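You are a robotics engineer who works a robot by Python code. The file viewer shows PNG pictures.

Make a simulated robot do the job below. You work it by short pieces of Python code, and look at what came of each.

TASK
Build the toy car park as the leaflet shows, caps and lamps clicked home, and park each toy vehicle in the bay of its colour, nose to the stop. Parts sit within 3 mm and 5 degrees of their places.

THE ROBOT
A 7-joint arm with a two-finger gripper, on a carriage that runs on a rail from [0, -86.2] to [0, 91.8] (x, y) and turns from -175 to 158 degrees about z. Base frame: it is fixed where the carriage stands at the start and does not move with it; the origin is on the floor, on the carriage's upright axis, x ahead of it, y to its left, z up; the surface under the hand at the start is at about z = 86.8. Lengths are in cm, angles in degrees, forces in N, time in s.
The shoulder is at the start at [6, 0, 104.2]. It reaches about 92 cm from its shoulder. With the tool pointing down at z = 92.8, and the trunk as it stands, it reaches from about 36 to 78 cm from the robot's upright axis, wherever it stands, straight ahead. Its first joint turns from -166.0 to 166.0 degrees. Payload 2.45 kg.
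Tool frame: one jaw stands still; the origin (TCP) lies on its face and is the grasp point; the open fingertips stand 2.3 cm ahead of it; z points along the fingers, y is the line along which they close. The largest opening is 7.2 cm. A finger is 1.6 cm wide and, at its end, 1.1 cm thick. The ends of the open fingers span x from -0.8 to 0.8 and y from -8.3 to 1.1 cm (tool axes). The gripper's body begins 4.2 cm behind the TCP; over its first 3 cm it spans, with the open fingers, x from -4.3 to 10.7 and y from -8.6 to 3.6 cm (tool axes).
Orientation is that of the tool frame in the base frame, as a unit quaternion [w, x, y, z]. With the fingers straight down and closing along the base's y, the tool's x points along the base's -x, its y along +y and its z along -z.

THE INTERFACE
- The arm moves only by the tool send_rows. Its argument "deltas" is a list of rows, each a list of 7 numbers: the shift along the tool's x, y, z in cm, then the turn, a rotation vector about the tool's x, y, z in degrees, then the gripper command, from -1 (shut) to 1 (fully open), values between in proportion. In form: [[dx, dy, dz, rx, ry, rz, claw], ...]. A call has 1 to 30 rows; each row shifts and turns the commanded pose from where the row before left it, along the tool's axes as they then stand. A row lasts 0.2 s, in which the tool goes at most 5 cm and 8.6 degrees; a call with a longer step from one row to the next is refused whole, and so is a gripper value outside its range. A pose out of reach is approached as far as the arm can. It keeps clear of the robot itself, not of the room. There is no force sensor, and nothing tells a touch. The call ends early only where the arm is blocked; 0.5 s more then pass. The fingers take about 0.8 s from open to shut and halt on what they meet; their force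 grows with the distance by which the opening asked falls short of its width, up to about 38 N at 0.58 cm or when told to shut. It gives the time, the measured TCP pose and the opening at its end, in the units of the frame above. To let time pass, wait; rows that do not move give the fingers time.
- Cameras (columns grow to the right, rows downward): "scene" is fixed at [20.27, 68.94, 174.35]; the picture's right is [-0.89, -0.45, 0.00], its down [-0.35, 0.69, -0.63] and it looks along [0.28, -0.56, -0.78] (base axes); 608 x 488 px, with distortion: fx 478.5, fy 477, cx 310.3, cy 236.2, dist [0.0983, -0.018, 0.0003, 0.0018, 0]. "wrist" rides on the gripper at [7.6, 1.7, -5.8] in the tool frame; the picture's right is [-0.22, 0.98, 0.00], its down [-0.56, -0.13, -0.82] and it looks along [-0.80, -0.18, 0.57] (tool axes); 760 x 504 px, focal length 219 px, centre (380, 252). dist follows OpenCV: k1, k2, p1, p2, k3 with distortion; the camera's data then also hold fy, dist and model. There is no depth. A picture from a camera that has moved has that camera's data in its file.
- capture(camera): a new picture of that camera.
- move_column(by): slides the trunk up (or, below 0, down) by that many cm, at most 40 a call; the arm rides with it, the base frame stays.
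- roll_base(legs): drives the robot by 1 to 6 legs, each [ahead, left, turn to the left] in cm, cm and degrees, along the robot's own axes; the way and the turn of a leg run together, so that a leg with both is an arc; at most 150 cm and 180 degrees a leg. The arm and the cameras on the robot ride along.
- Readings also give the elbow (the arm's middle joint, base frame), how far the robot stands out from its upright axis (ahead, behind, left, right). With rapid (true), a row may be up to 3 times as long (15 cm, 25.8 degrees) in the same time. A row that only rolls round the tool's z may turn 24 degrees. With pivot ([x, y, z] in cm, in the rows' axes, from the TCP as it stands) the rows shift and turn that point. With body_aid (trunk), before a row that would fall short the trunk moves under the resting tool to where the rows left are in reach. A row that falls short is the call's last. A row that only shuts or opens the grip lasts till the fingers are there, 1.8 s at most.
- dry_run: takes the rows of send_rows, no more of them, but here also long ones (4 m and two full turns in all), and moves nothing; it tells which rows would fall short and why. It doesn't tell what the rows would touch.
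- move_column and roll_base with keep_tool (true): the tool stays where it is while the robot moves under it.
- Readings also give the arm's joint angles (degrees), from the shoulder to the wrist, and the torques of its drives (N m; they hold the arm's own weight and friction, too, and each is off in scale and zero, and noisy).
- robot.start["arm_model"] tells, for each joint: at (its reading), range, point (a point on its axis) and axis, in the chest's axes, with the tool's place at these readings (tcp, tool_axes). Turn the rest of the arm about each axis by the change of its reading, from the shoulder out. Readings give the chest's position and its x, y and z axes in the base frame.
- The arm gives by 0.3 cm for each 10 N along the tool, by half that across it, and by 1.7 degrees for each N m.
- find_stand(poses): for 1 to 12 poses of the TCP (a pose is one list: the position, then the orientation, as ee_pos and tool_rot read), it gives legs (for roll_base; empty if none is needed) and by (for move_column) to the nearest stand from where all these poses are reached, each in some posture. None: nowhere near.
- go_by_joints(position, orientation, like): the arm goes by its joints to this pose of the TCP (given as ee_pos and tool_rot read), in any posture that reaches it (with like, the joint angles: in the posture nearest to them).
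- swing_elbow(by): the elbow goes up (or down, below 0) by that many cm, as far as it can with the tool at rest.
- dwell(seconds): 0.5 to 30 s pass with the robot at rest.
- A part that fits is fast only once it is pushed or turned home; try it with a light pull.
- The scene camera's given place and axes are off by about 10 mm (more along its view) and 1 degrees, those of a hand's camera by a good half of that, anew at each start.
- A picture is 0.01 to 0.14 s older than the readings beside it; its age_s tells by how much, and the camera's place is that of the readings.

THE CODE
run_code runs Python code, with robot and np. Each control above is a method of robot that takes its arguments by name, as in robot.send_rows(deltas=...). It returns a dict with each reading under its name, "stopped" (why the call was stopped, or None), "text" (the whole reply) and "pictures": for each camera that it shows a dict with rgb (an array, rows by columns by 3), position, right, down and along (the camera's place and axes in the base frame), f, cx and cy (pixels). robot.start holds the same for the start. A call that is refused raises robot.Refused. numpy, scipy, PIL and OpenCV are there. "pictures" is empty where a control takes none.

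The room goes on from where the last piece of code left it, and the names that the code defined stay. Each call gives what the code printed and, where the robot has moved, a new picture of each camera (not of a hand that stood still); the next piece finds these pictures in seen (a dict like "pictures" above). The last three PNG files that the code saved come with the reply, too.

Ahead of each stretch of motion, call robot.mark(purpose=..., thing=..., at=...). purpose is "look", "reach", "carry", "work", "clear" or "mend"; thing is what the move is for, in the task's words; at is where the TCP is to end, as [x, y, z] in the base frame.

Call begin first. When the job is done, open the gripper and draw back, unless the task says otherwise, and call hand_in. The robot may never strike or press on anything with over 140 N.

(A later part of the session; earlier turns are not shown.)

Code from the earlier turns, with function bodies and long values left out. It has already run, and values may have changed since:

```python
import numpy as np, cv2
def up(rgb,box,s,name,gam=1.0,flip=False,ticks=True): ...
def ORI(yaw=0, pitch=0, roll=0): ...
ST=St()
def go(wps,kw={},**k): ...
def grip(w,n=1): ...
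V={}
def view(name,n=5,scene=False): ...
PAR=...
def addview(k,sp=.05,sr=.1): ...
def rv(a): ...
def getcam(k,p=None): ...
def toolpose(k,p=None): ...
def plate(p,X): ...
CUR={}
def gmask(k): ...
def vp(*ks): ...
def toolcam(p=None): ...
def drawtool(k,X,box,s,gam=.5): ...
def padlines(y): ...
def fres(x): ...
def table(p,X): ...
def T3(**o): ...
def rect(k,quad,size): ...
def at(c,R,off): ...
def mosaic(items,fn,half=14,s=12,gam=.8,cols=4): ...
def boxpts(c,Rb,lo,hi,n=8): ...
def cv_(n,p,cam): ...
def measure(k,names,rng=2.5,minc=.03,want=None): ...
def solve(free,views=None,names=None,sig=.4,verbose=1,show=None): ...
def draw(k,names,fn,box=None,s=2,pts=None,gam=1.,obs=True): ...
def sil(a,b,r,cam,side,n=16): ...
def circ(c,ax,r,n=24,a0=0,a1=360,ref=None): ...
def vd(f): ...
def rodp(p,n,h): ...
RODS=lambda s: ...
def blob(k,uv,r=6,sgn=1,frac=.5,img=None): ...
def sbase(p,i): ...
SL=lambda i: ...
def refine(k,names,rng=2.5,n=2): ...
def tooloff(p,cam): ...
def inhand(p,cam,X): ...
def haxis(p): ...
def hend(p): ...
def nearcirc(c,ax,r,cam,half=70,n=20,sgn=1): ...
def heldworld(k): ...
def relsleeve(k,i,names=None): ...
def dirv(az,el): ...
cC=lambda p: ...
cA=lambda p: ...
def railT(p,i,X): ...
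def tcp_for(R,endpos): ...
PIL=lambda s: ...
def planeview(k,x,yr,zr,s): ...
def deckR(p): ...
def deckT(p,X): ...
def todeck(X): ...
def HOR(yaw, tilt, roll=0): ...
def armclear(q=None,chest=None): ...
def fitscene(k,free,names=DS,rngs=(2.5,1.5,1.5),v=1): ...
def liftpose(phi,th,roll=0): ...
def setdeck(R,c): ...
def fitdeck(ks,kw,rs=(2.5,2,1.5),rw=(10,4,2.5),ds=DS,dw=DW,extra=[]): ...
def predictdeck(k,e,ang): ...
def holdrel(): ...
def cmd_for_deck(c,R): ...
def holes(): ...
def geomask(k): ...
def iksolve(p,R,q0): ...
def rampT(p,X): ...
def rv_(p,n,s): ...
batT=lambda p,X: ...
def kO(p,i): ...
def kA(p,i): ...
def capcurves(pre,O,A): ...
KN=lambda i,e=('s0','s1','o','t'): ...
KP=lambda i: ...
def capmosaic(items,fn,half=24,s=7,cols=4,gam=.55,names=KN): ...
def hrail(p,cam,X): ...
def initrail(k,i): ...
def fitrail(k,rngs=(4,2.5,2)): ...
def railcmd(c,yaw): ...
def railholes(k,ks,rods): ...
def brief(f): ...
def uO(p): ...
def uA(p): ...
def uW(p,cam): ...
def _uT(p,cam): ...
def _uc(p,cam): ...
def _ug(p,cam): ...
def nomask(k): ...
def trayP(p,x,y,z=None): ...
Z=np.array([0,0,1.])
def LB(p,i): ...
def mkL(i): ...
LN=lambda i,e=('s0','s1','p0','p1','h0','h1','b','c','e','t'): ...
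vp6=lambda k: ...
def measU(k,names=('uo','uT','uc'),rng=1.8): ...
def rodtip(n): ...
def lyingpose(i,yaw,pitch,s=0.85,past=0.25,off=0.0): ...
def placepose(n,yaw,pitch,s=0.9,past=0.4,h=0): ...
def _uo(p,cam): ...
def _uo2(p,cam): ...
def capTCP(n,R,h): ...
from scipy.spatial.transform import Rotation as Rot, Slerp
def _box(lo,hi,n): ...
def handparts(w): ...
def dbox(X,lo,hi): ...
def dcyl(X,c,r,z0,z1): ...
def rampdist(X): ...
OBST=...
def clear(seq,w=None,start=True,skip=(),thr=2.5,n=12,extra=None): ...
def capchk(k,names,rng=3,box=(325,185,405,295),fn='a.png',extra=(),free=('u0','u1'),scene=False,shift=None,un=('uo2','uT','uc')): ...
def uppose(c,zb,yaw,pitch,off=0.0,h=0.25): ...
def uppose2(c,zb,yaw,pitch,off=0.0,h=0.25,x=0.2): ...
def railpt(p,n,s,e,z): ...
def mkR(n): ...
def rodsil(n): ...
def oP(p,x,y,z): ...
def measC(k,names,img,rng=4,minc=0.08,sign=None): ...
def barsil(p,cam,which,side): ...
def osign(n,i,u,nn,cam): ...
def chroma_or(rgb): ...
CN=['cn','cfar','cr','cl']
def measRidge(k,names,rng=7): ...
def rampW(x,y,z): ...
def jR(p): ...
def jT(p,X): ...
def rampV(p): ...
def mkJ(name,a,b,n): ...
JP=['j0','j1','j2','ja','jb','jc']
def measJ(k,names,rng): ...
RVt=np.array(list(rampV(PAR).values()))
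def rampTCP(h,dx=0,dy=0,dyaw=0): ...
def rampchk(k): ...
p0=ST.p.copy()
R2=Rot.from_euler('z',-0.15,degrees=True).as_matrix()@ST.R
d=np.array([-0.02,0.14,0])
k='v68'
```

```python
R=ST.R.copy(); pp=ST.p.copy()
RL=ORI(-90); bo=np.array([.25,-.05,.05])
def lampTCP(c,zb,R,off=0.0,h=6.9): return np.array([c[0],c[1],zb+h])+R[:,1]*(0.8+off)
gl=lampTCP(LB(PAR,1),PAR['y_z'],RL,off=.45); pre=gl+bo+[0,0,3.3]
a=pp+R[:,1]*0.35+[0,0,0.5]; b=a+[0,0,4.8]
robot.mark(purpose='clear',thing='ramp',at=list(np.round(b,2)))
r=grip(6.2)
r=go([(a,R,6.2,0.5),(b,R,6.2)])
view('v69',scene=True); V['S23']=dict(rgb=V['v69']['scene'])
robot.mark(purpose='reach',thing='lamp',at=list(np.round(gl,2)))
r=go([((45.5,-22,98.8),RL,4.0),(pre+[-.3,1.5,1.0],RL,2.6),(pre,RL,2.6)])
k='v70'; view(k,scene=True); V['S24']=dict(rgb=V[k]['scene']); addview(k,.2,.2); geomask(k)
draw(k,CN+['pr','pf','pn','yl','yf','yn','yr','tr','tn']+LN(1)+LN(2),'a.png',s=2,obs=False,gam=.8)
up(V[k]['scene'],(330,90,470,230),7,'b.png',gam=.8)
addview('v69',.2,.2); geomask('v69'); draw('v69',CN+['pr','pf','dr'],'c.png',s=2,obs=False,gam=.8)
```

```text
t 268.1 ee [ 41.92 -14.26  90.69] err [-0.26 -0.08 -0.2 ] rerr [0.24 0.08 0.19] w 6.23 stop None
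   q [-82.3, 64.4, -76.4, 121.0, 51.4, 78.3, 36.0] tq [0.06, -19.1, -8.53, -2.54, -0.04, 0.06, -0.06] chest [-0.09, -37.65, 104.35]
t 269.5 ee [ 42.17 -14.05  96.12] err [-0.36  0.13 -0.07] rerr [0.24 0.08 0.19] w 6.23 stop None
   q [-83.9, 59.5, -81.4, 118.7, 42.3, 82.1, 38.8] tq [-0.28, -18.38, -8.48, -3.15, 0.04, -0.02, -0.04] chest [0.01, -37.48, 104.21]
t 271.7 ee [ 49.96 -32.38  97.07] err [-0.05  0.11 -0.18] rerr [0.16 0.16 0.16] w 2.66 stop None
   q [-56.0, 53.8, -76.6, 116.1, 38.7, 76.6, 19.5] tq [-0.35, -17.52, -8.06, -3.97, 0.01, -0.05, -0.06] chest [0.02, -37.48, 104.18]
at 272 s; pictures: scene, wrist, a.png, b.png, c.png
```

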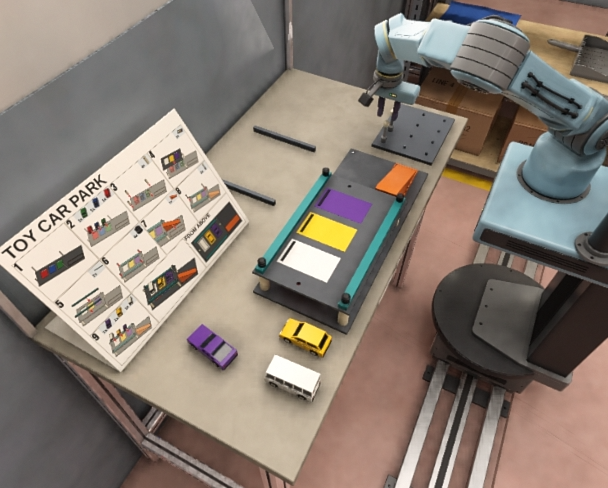

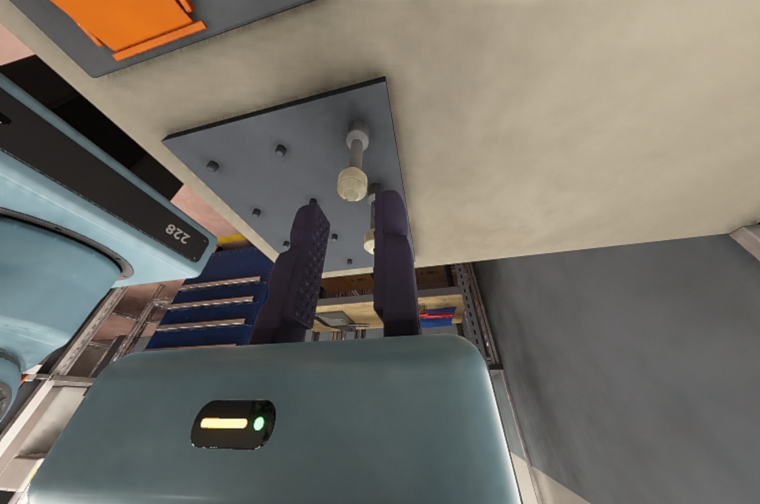

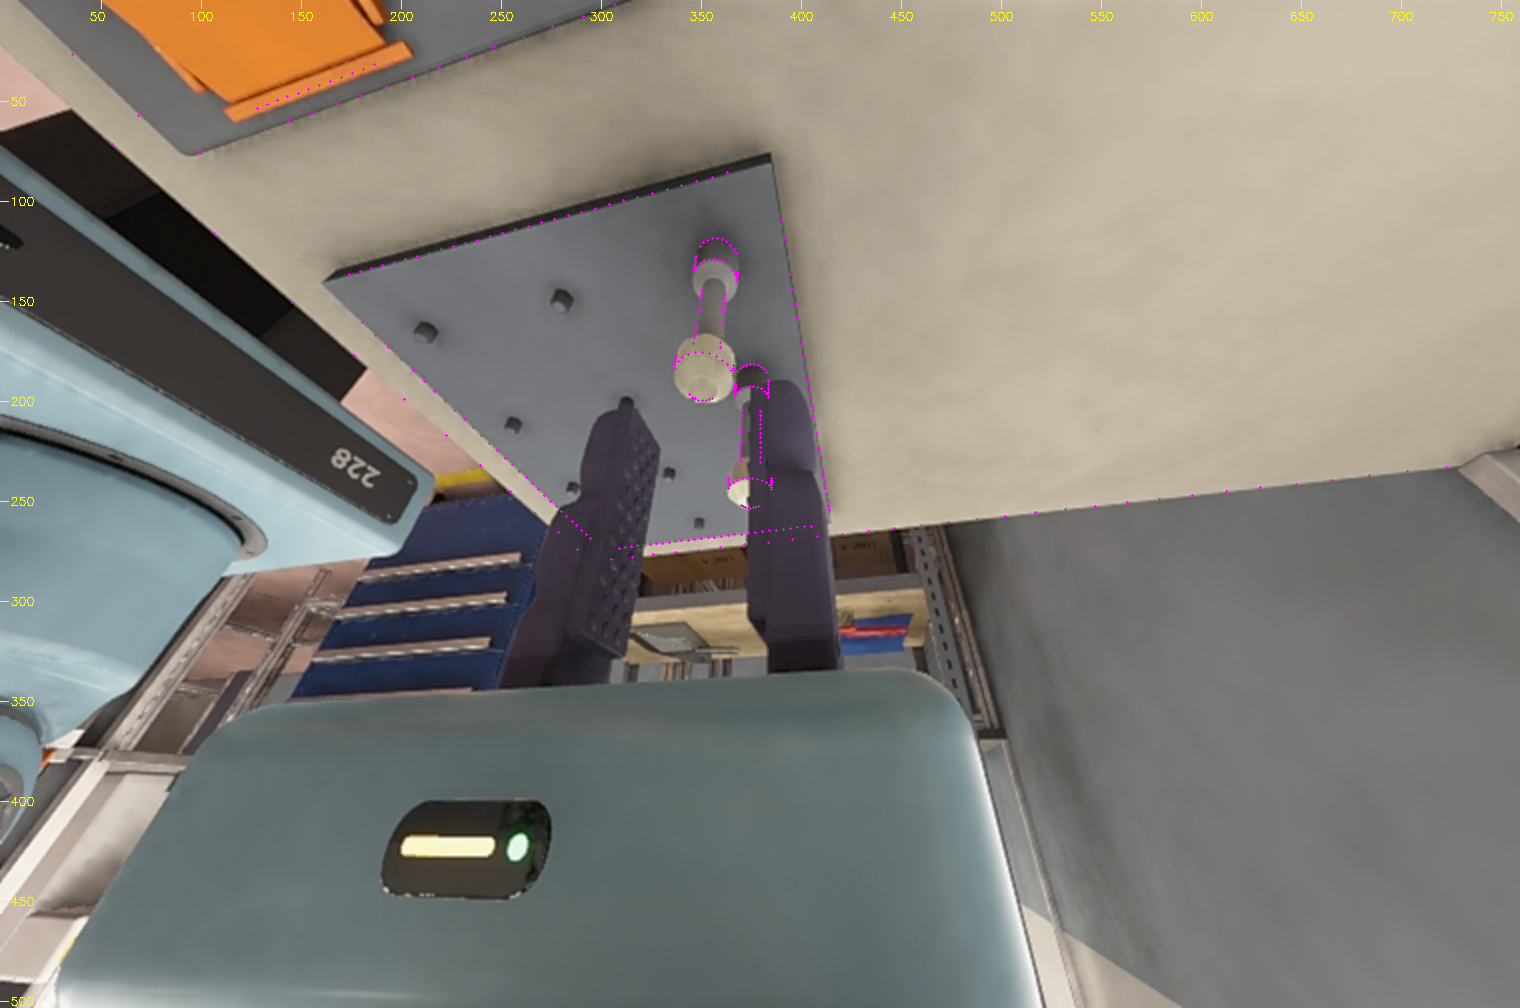

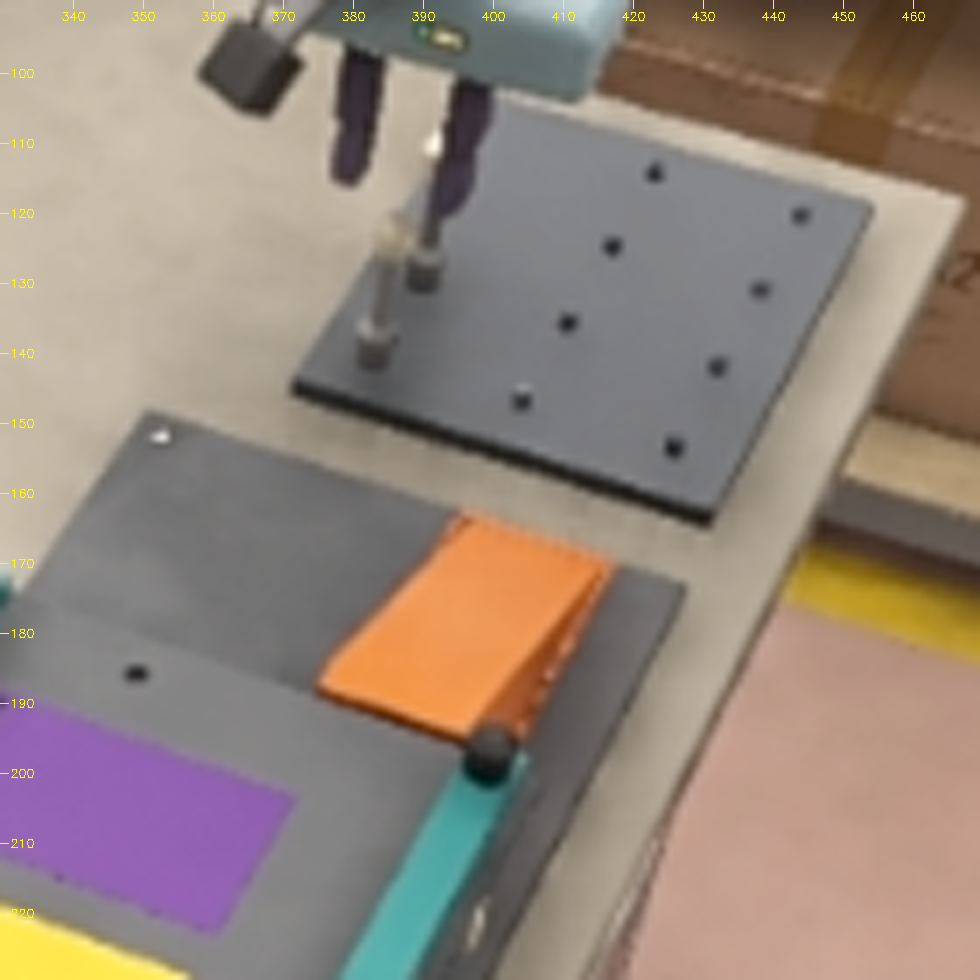

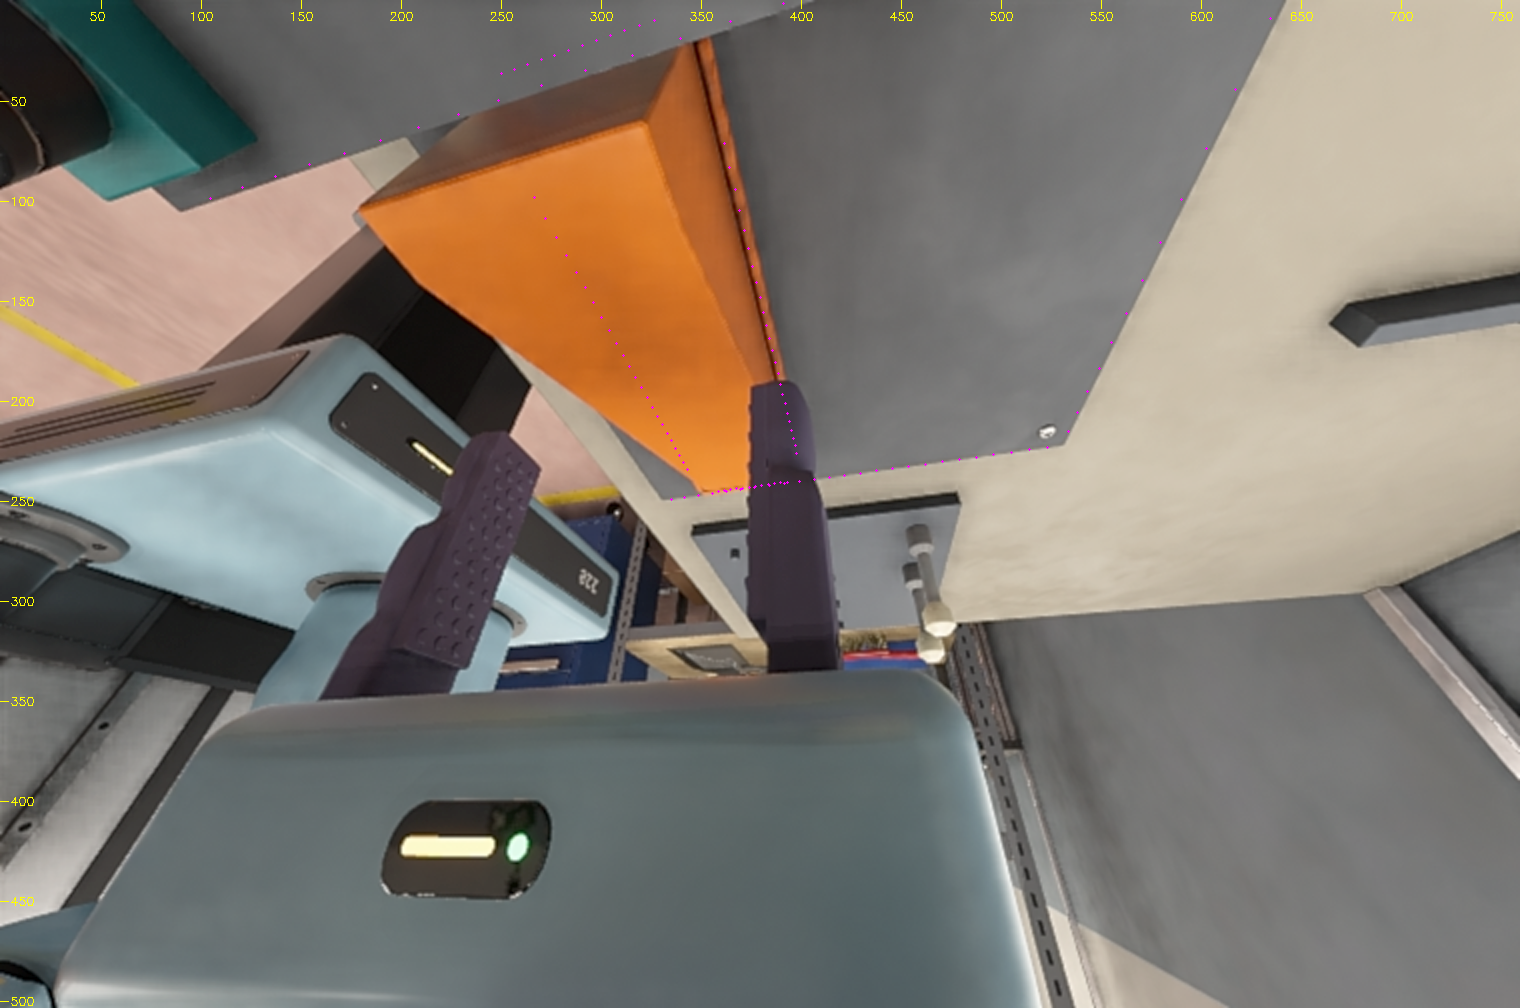

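```python
svj={n:PAR[n] for n in JP}
k='v69'; PAR.update(j0=-2.85,j1=-2.9,j2=9.3,ja=0,jb=0,jc=0)
NS=['pf','pr','yf','tr','tf','dr']+LN(1,('s0','s1','p0','p1','c'))+LN(2,('s0','s1'))
refine(k,NS,rng=4,n=3); measRidge(k,['cfar']); solve(vp6(k),views=[k],verbose=2)
tp,tR=toolpose(k)
j=(np.array([39.365,-17.02,86.81])-tp)@tR; PAR.update(j0=j[0],j1=j[1],j2=j[2])
JV=['j_lt','j_vl','j_vr','j_sl','j_sr','j_fl','j_fr']
for it in range(3):
    measure(k,JV,rng=3); solve(JP,views=[k],names=JV,verbose=2 if it==2 else 0)
print('origin',tp+tR@jT(PAR,[0,0,0]),'rot',Rot.from_matrix(tR@jR(PAR)@Rot.from_euler('z',90,degrees=True).as_matrix()).as_rotvec(degrees=True))
draw(k,JV,'c.png',box=(160,0,420,260),s=4,gam=.8)
k='v70'
N70=['pr','pn','yl','yf','yn','yr','tr','tn']+LN(1,('s0','s1','p0','p1','b','c','h0','h1'))
tp,tR=refine(k,N70,rng=3,n=3); solve(vp6(k),views=[k],verbose=2); print(V[k]['ee'])
print('lamp head in tool',(LB(PAR,1)+[0,0,5.9]-tp)@tR)
draw(k,['cr'],'a.png',box=(40,0,220,90),s=8,gam=1.2,obs=False)
draw(k,LN(1),'b.png',box=(320,105,400,215),s=9,gam=.8)
```

```text
v69_0=-0.03(0.02) v69_1=0.06(0.01) v69_2=-0.10(0.03) v69_3=-0.11(0.05) v69_4=0.16(0.04) v69_5=0.06(0.04)
v69 TCP [ 42.25 -14.19  96.13] -cmd [-0.28 -0.01 -0.06] rot [0.15 0.23 0.37]
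v69_0=-0.07(0.01) v69_1=0.06(0.01) v69_2=-0.06(0.02) v69_3=-0.06(0.04) v69_4=0.16(0.04) v69_5=0.11(0.02)
  v69 pf:-0.0/12 pr:0.5/18 yf:0.0/25 tr:0.2/22 tf:-0.0/7 dr:-0.0/14 L1s0:-0.3/6 L1s1:0.1/8 L1p0:-0.1/11 L1p1:-0.3/12 L1c:0.2/10 L2s1:0.0/8 cfar:-0.1/13
j0=-2.87(0.01) j1=-2.79(0.02) j2=9.08(0.02) ja=-0.63(0.16) jb=-0.56(0.06) jc=0.06(0.07)
  v69 j_lt:0.2/5 j_vl:-0.1/16 j_vr:-0.0/16 j_sl:-0.2/8 j_sr:0.2/29 j_fl:0.0/6 j_fr:-0.1/6
origin [ 39.4  -17.02  87.08] rot [-0.35 -0.4   0.01]
v70_0=-0.03(0.01) v70_1=0.02(0.02) v70_2=-0.00(0.03) v70_3=0.03(0.06) v70_4=-0.03(0.04) v70_5=0.01(0.05)
v70 TCP [ 49.92 -32.5   97.18] -cmd [-0.09 -0.01 -0.07] rot [0.26 0.2  0.2 ]
v70_0=-0.03(0.01) v70_1=0.02(0.02) v70_2=-0.00(0.03) v70_3=0.03(0.06) v70_4=-0.03(0.04) v70_5=0.01(0.05)
  v70 pr:-0.1/16 yl:0.1/30 yf:-0.7/10 yn:0.1/21 yr:0.1/12 tr:-0.0/23 tn:0.1/9 L1s0:-0.1/7 L1s1:-0.0/6 L1p0:0.4/9 L1p1:-0.0/5 L1c:-0.0/10 L1h0:0.1/6 L1h1:-0.4/6
[ 49.96 -32.38  97.07]
lamp head in tool [ 0.04 -1.4   4.28]
at 272 s; pictures: c.png, a.png, b.png
```

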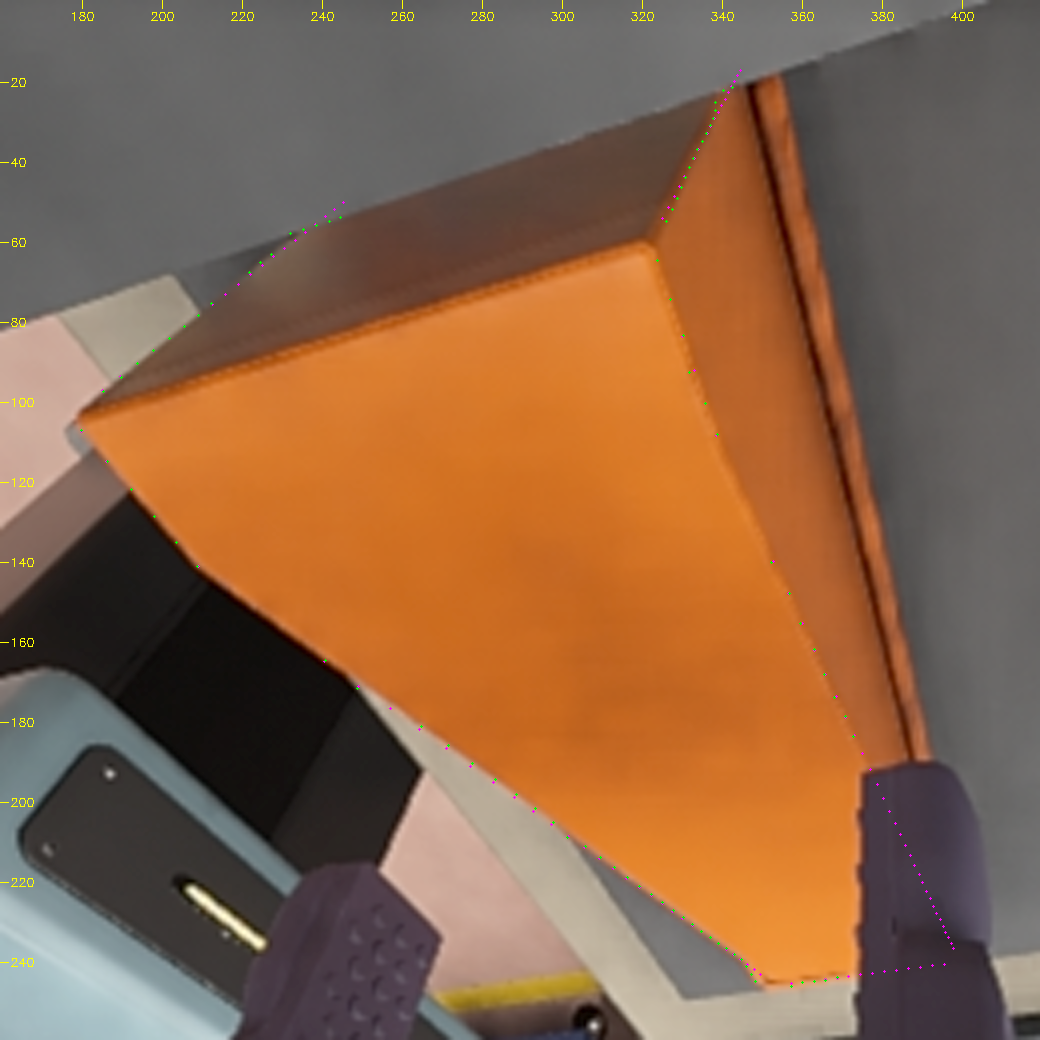

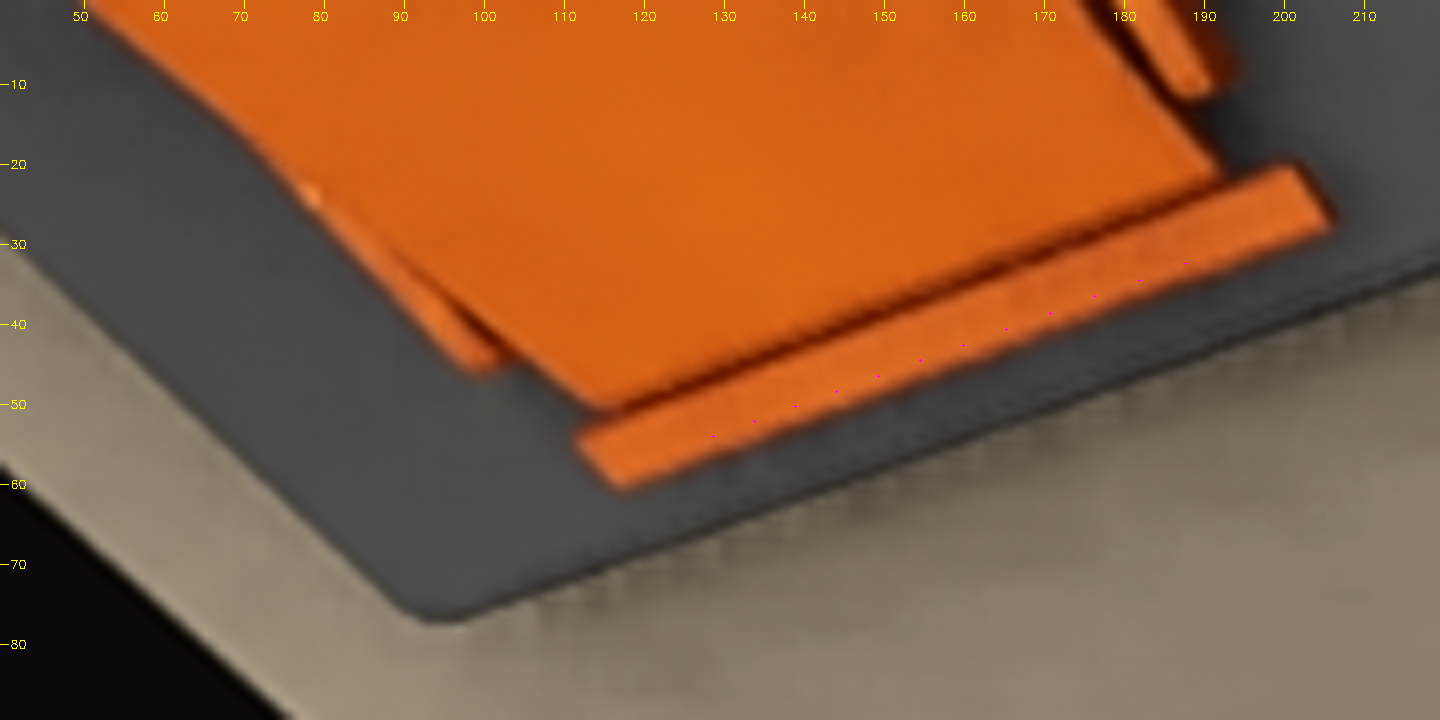

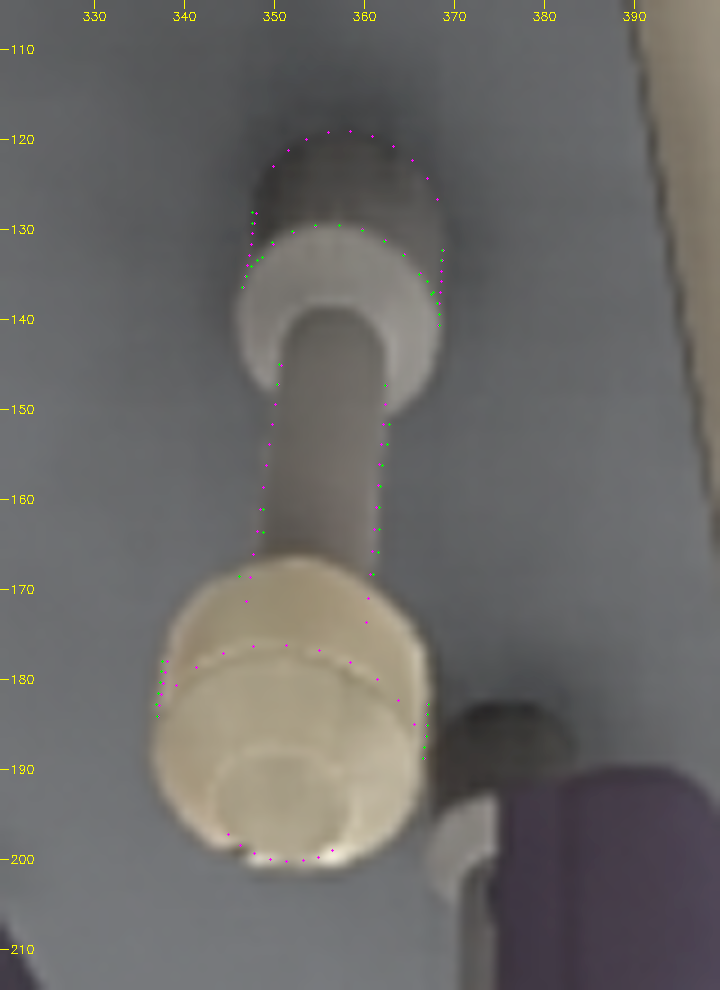

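```python
PAR.update(svj)
OBST['ramp']=lambda X: np.sqrt(np.maximum(np.abs(X[:,0]-39.37)-2.6,0)**2+np.maximum(np.abs(X[:,1]+17.02)-8.5,0)**2+(np.maximum(X[:,2]-86.81-np.clip((X[:,1]+25.5)/15.6,0,1)*6.8,0)*.92)**2)
p0=ST.p.copy(); R=ST.R.copy()
r=go([(p0+R@np.array([0.04,-0.22,2.8]),R,2.6,2.0),(p0+R@np.array([0.04,-0.58,3.28]),R,2.3,0.5)])
r=grip(0.9)
k='g15'; view(k,scene=True); addview(k,.2,.2); geomask(k)
N15=['pr','yl','yf','yn','yr','tr','tn']
tp,tR=refine(k,N15,rng=3,n=3); solve(vp6(k),views=[k],verbose=2); print(V[k]['ee'])
print('lamp base in tool',(LB(PAR,1)-tp)@tR,'axis',Z@tR)
draw(k,LN(1),'a.png',box=(320,125,400,275),s=7,gam=.8,obs=False)
draw(k,N15,'b.png',s=2,gam=.8)
```

```text
t 273.0 ee [ 49.17 -32.35  93.75] err [-0.26  0.1  -0.22] rerr [-0.08  0.08  0.16] w 2.23 stop None
   q [-55.6, 57.0, -74.5, 118.7, 44.7, 73.8, 16.9] tq [-0.13, -17.89, -8.21, -3.52, 0.0, -0.02, -0.04] chest [0.01, -37.48, 104.17]
t 274.1 ee [ 49.16 -32.35  93.74] err [-0.27  0.1  -0.23] rerr [-0.08  0.08  0.16] w 1.45 stop None
   q [-55.5, 57.0, -74.5, 118.7, 44.6, 73.9, 17.0] tq [-0.13, -18.64, -8.18, -3.62, -0.05, 0.05, -0.03] chest [0.01, -37.47, 104.17]
g15_0=-0.07(0.02) g15_1=0.01(0.01) g15_2=0.02(0.02) g15_3=0.01(0.05) g15_4=-0.01(0.04) g15_5=0.07(0.04)
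g15 TCP [ 49.25 -32.49  93.85] -cmd [-0.18 -0.04 -0.12] rot [-0.09  0.09  0.25]
g15_0=-0.07(0.02) g15_1=0.01(0.01) g15_2=0.02(0.02) g15_3=0.01(0.05) g15_4=-0.01(0.04) g15_5=0.07(0.04)
  g15 pr:0.0/17 yl:-0.0/30 yf:-0.1/26 yn:0.0/28 tr:-0.0/21 tn:0.1/10 yr:0.1/5
[ 49.16 -32.35  93.74]
lamp base in tool [ 0.06 -0.73  6.85] axis [-0. -0. -1.]
at 274 s; pictures: scene, wrist, a.png, b.png
```

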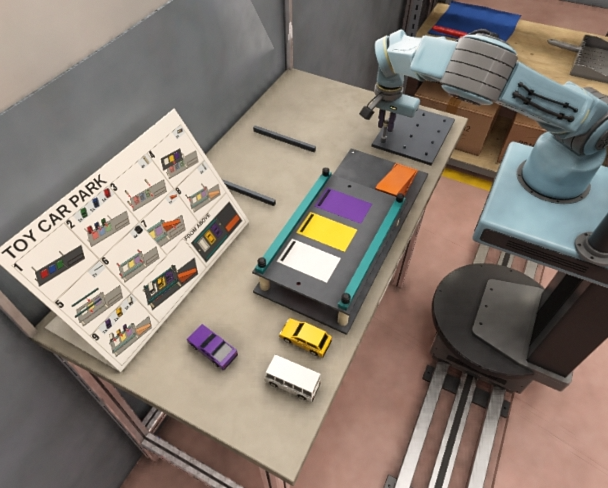

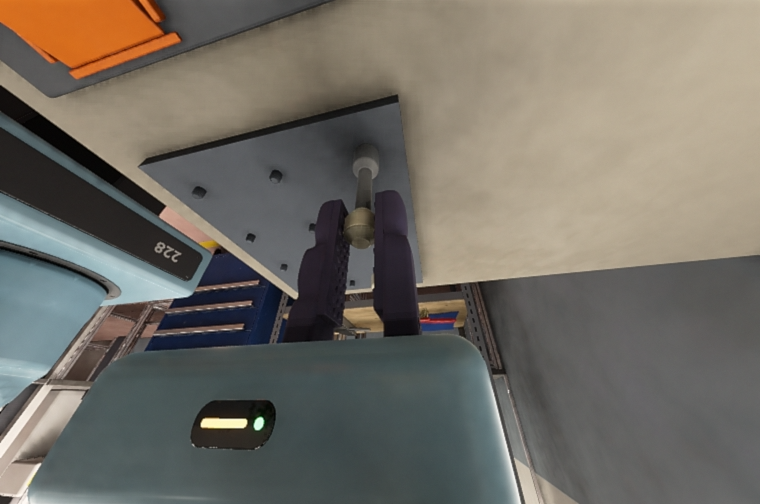

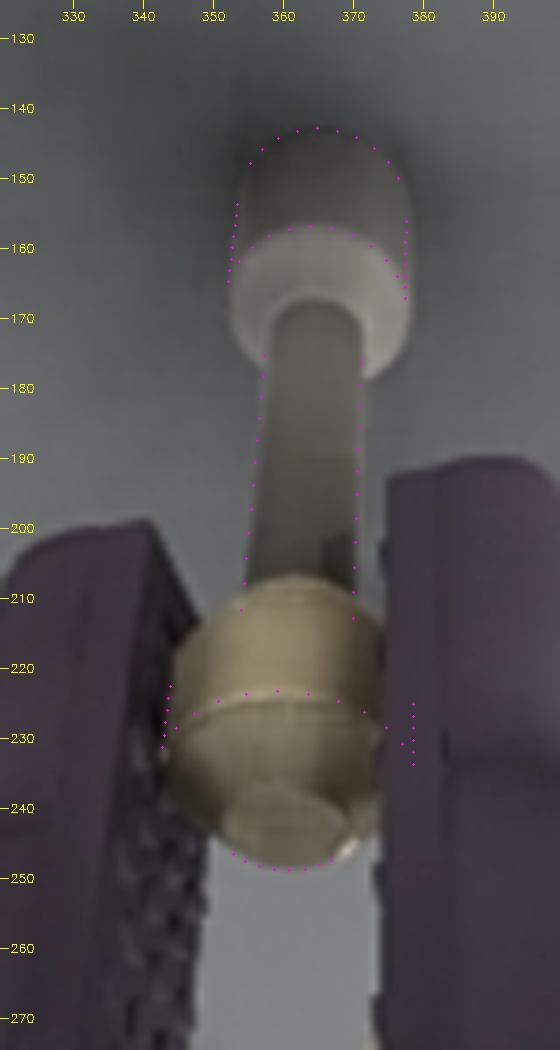

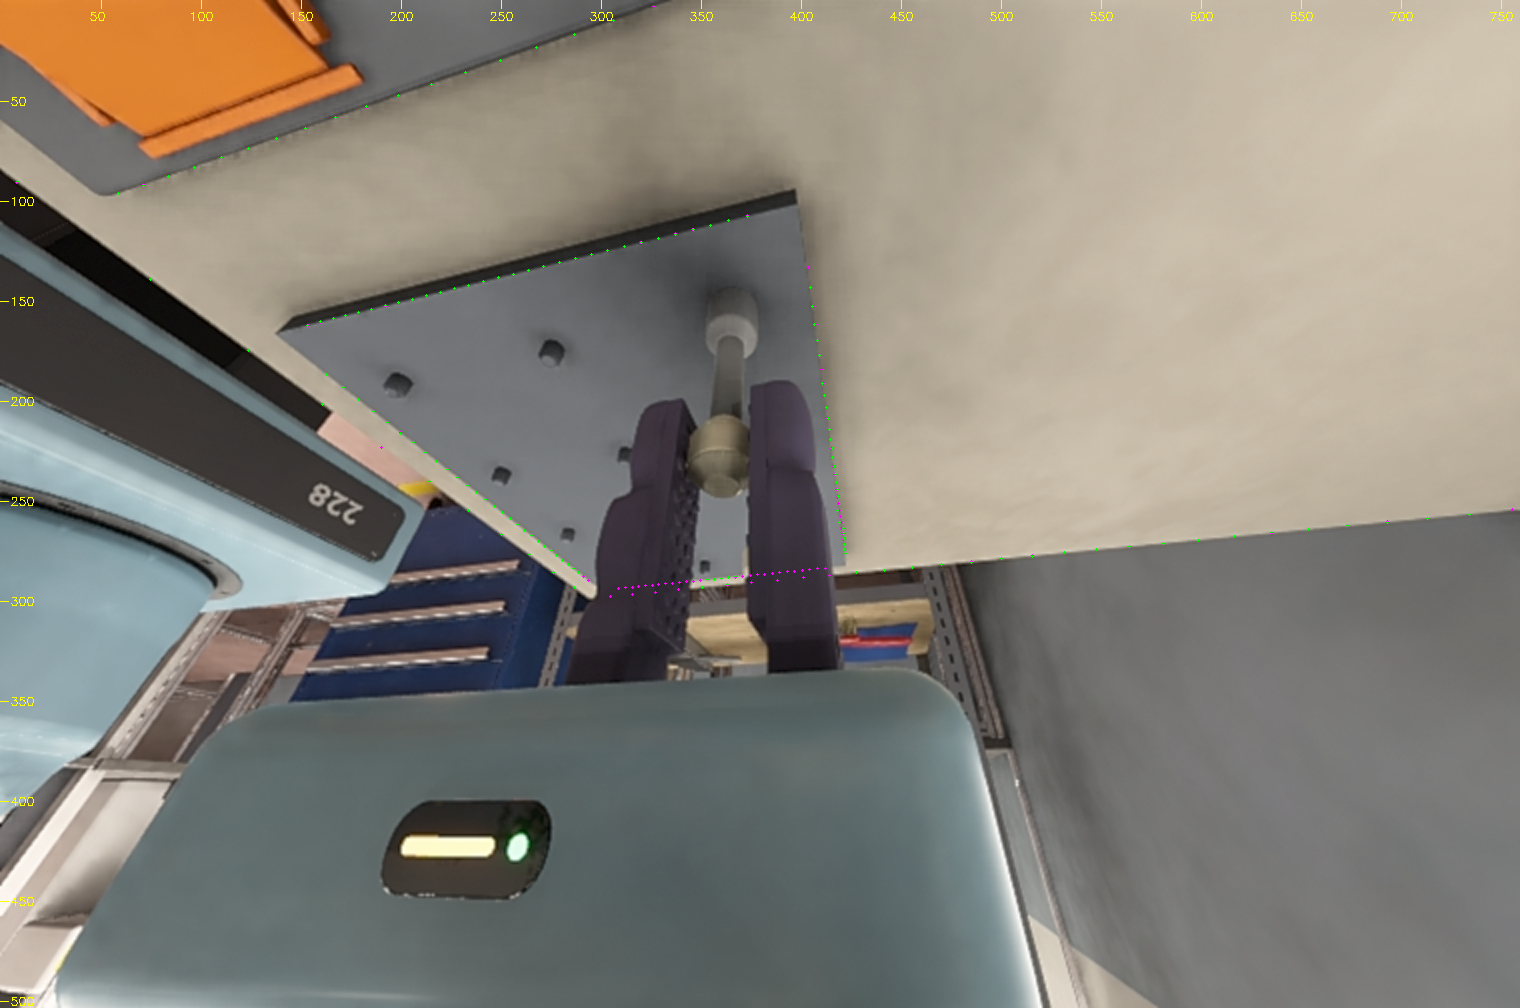

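```python
up(V['v62']['rgb'],(135,245,265,335),10,'a.png',gam=1.0,flip=True)
up(V['v64']['rgb'],(130,165,320,350),6,'b.png',gam=1.0,flip=True)
```

```text
at 274 s; pictures: a.png, b.png
```

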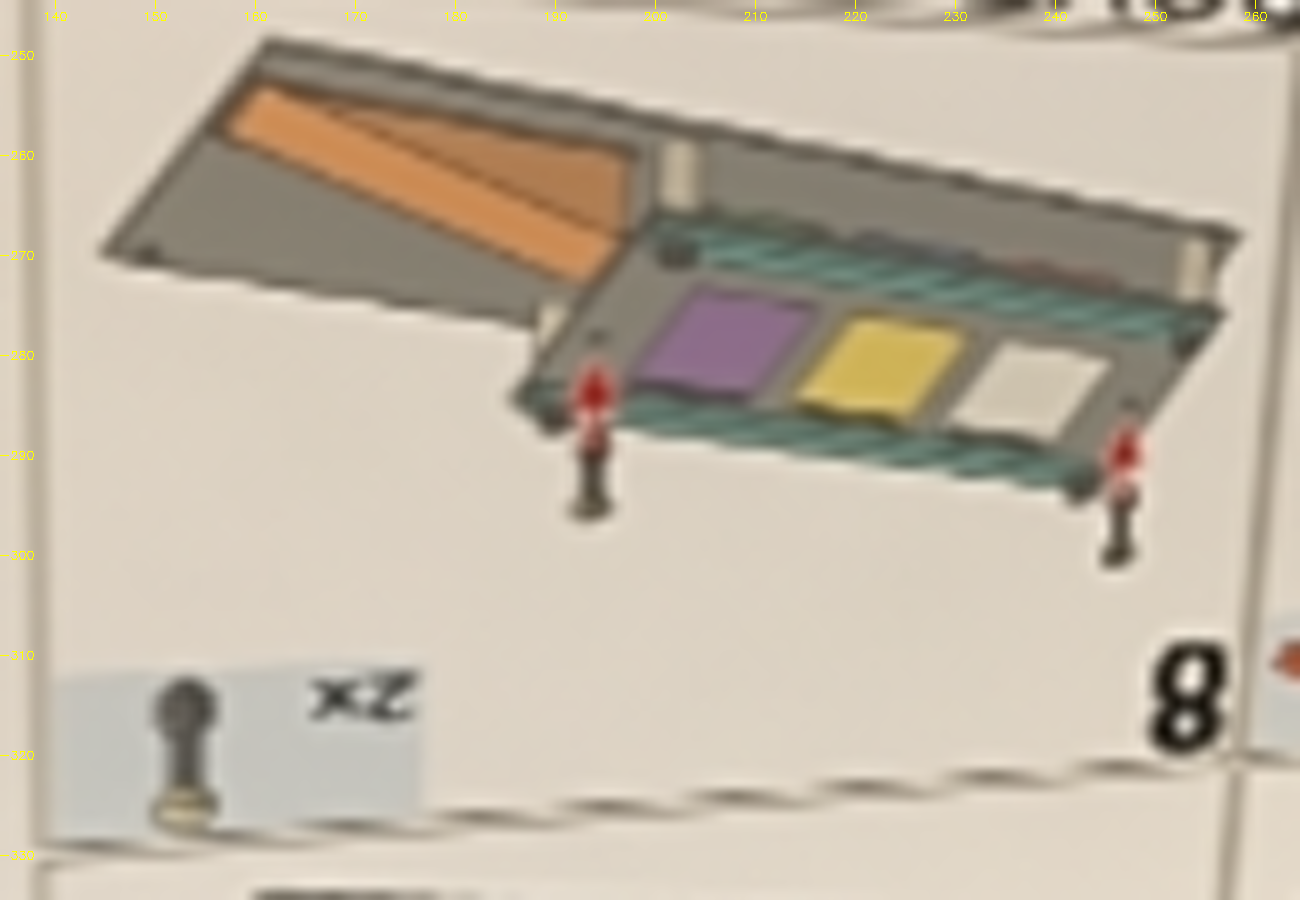

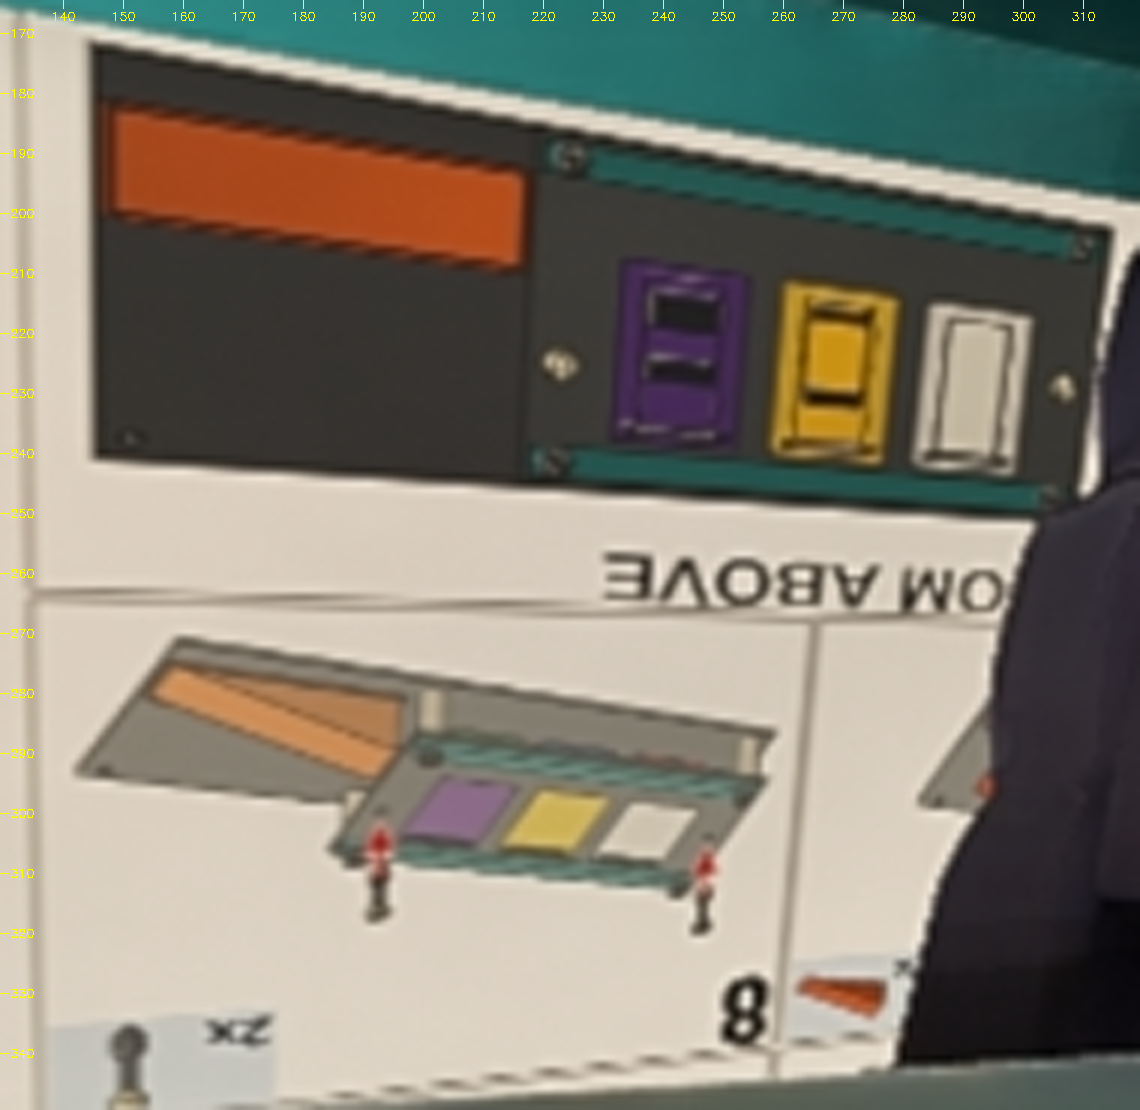

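```python
PAR.update(w0=0.06,w1=-0.73,w2=6.85,wa=0.,wb=0.,Lhr=0.77)
def wO(p): return np.array([p['w0'],p['w1'],p['w2']])
def wA(p):
    a=np.radians(p['wa']); b=np.radians(p['wb']); return np.array([np.sin(a)*np.cos(b),np.sin(b),-np.cos(a)*np.cos(b)])
def wW(p,cam):
    O=inhand(p,cam,wO(p)[None])[0]; T=inhand(p,cam,(wO(p)+wA(p))[None])[0]; return O,T-O
def mkW():
    def S(h0,h1,r,sd,n):
        def f(p,cam):
            O,A=wW(p,cam); return sil(O+A*h0(p),O+A*h1(p),p[r],cam,sd,n)
        return vd(f)
    def C(h,r,half,n,sgn=1):
        def f(p,cam):
            O,A=wW(p,cam); return nearcirc(O+A*h(p),A,p[r],cam,half,n,sgn=sgn)
        return vd(f)
    for sd,t in((1,'1'),(-1,'0')):
        CUR['w_s'+t]=S(lambda p:.15,lambda p:p['Lsh']-.1,'Lsr',sd,8)
        CUR['w_p'+t]=S(lambda p:2.5,lambda p:4.2,'Lpr',sd,10)
    CUR['w_b']=C(lambda p:0,'Lsr',60,12); CUR['w_c']=C(lambda p:p['Lsh'],'Lsr',60,12)
    CUR['w_h']=C(lambda p:p['Lh0'],'Lhr',40,8); CUR['w_e']=C(lambda p:p['Lh1'],'Lhr',40,8); CUR['w_t']=C(lambda p:p['Lh2'],'Ltr',50,8,-1)
mkW(); WN=['w_s0','w_s1','w_p0','w_p1','w_b','w_c','w_h','w_e','w_t']
PAR['Lh0']=5.4
k='g15'
for it in range(3):
    measU(k,WN,rng=2.5 if it==0 else 1.5); 
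    m0=V[k]['mask']; V[k]['mask']=np.zeros_like(m0); measure(k,['w_s0','w_s1','w_b','w_c'],rng=1.5); V[k]['mask']=m0
    solve(['w0','w1','wb','Lh0','Lh1','Lh2','Lsh'],views=[k],names=WN,verbose=2 if it==2 else 0)
draw(k,WN,'c.png',box=(320,125,400,275),s=7,gam=.8)
LH1=np.array([PAR_ for PAR_ in CUR['lh1'](PAR).mean(0)]); LH2=CUR['lh2'](PAR).mean(0); print(LH1,LH2,PAR['lho'])
R=ST.R.copy(); bo=np.array([.2,0,.08])
hov=LH1+[0,0,2.6]-R@wO(PAR)+bo
robot.mark(purpose='carry',thing='lamp',at=list(np.round(hov-[0,0,2.6],2)))
r=go([(ST.p+[0,0,1.3],R,None,0.65),(ST.p+[0,0,4.5],R,None),((49,-21,103.5),R,None),(hov+[0,-2.5,.6],R,None),(hov,R,None)])
k='v71'; view(k,scene=True); V['S25']=dict(rgb=V[k]['scene']); addview(k,.2,.2); geomask(k)
draw(k,WN+['dr','lh1','Pr','Pn','pf','pr','F_tn','F_tf','F_bn','N_tf','N_bf','N_tn'],'a.png',s=2,obs=False,gam=.8)
up(V[k]['scene'],(310,120,390,200),12,'b.png',gam=.8)
```

```text
w0=0.05(0.06) w1=-0.69(0.02) wb=-0.46(0.15) Lh0=5.33(0.07) Lh1=6.34(0.06) Lh2=6.74(0.05) Lsh=1.40(0.11)
  g15 w_s1:-0.1/4 w_p0:-0.8/8 w_p1:0.1/10 w_c:-0.0/12 w_h:0.1/5 w_e:0.1/5 w_t:0.0/8 w_s0:0.1/7
[47.49 -6.22 93.61] [45.39 22.7  93.61] 0.39008338600682735
t 277.0 ee [ 48.17  -6.11 103.07] err [-0.21  0.16 -0.07] rerr [-0.24  0.08  0.16] w 1.45 stop None
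   q [-79.9, 59.0, -81.9, 94.9, 29.9, 96.6, 50.5] tq [-0.11, -21.47, -9.37, -3.83, 0.14, -0.03, -0.11] chest [0.02, -37.55, 104.05]
at 277 s; pictures: scene, wrist, c.png, a.png, b.png
```

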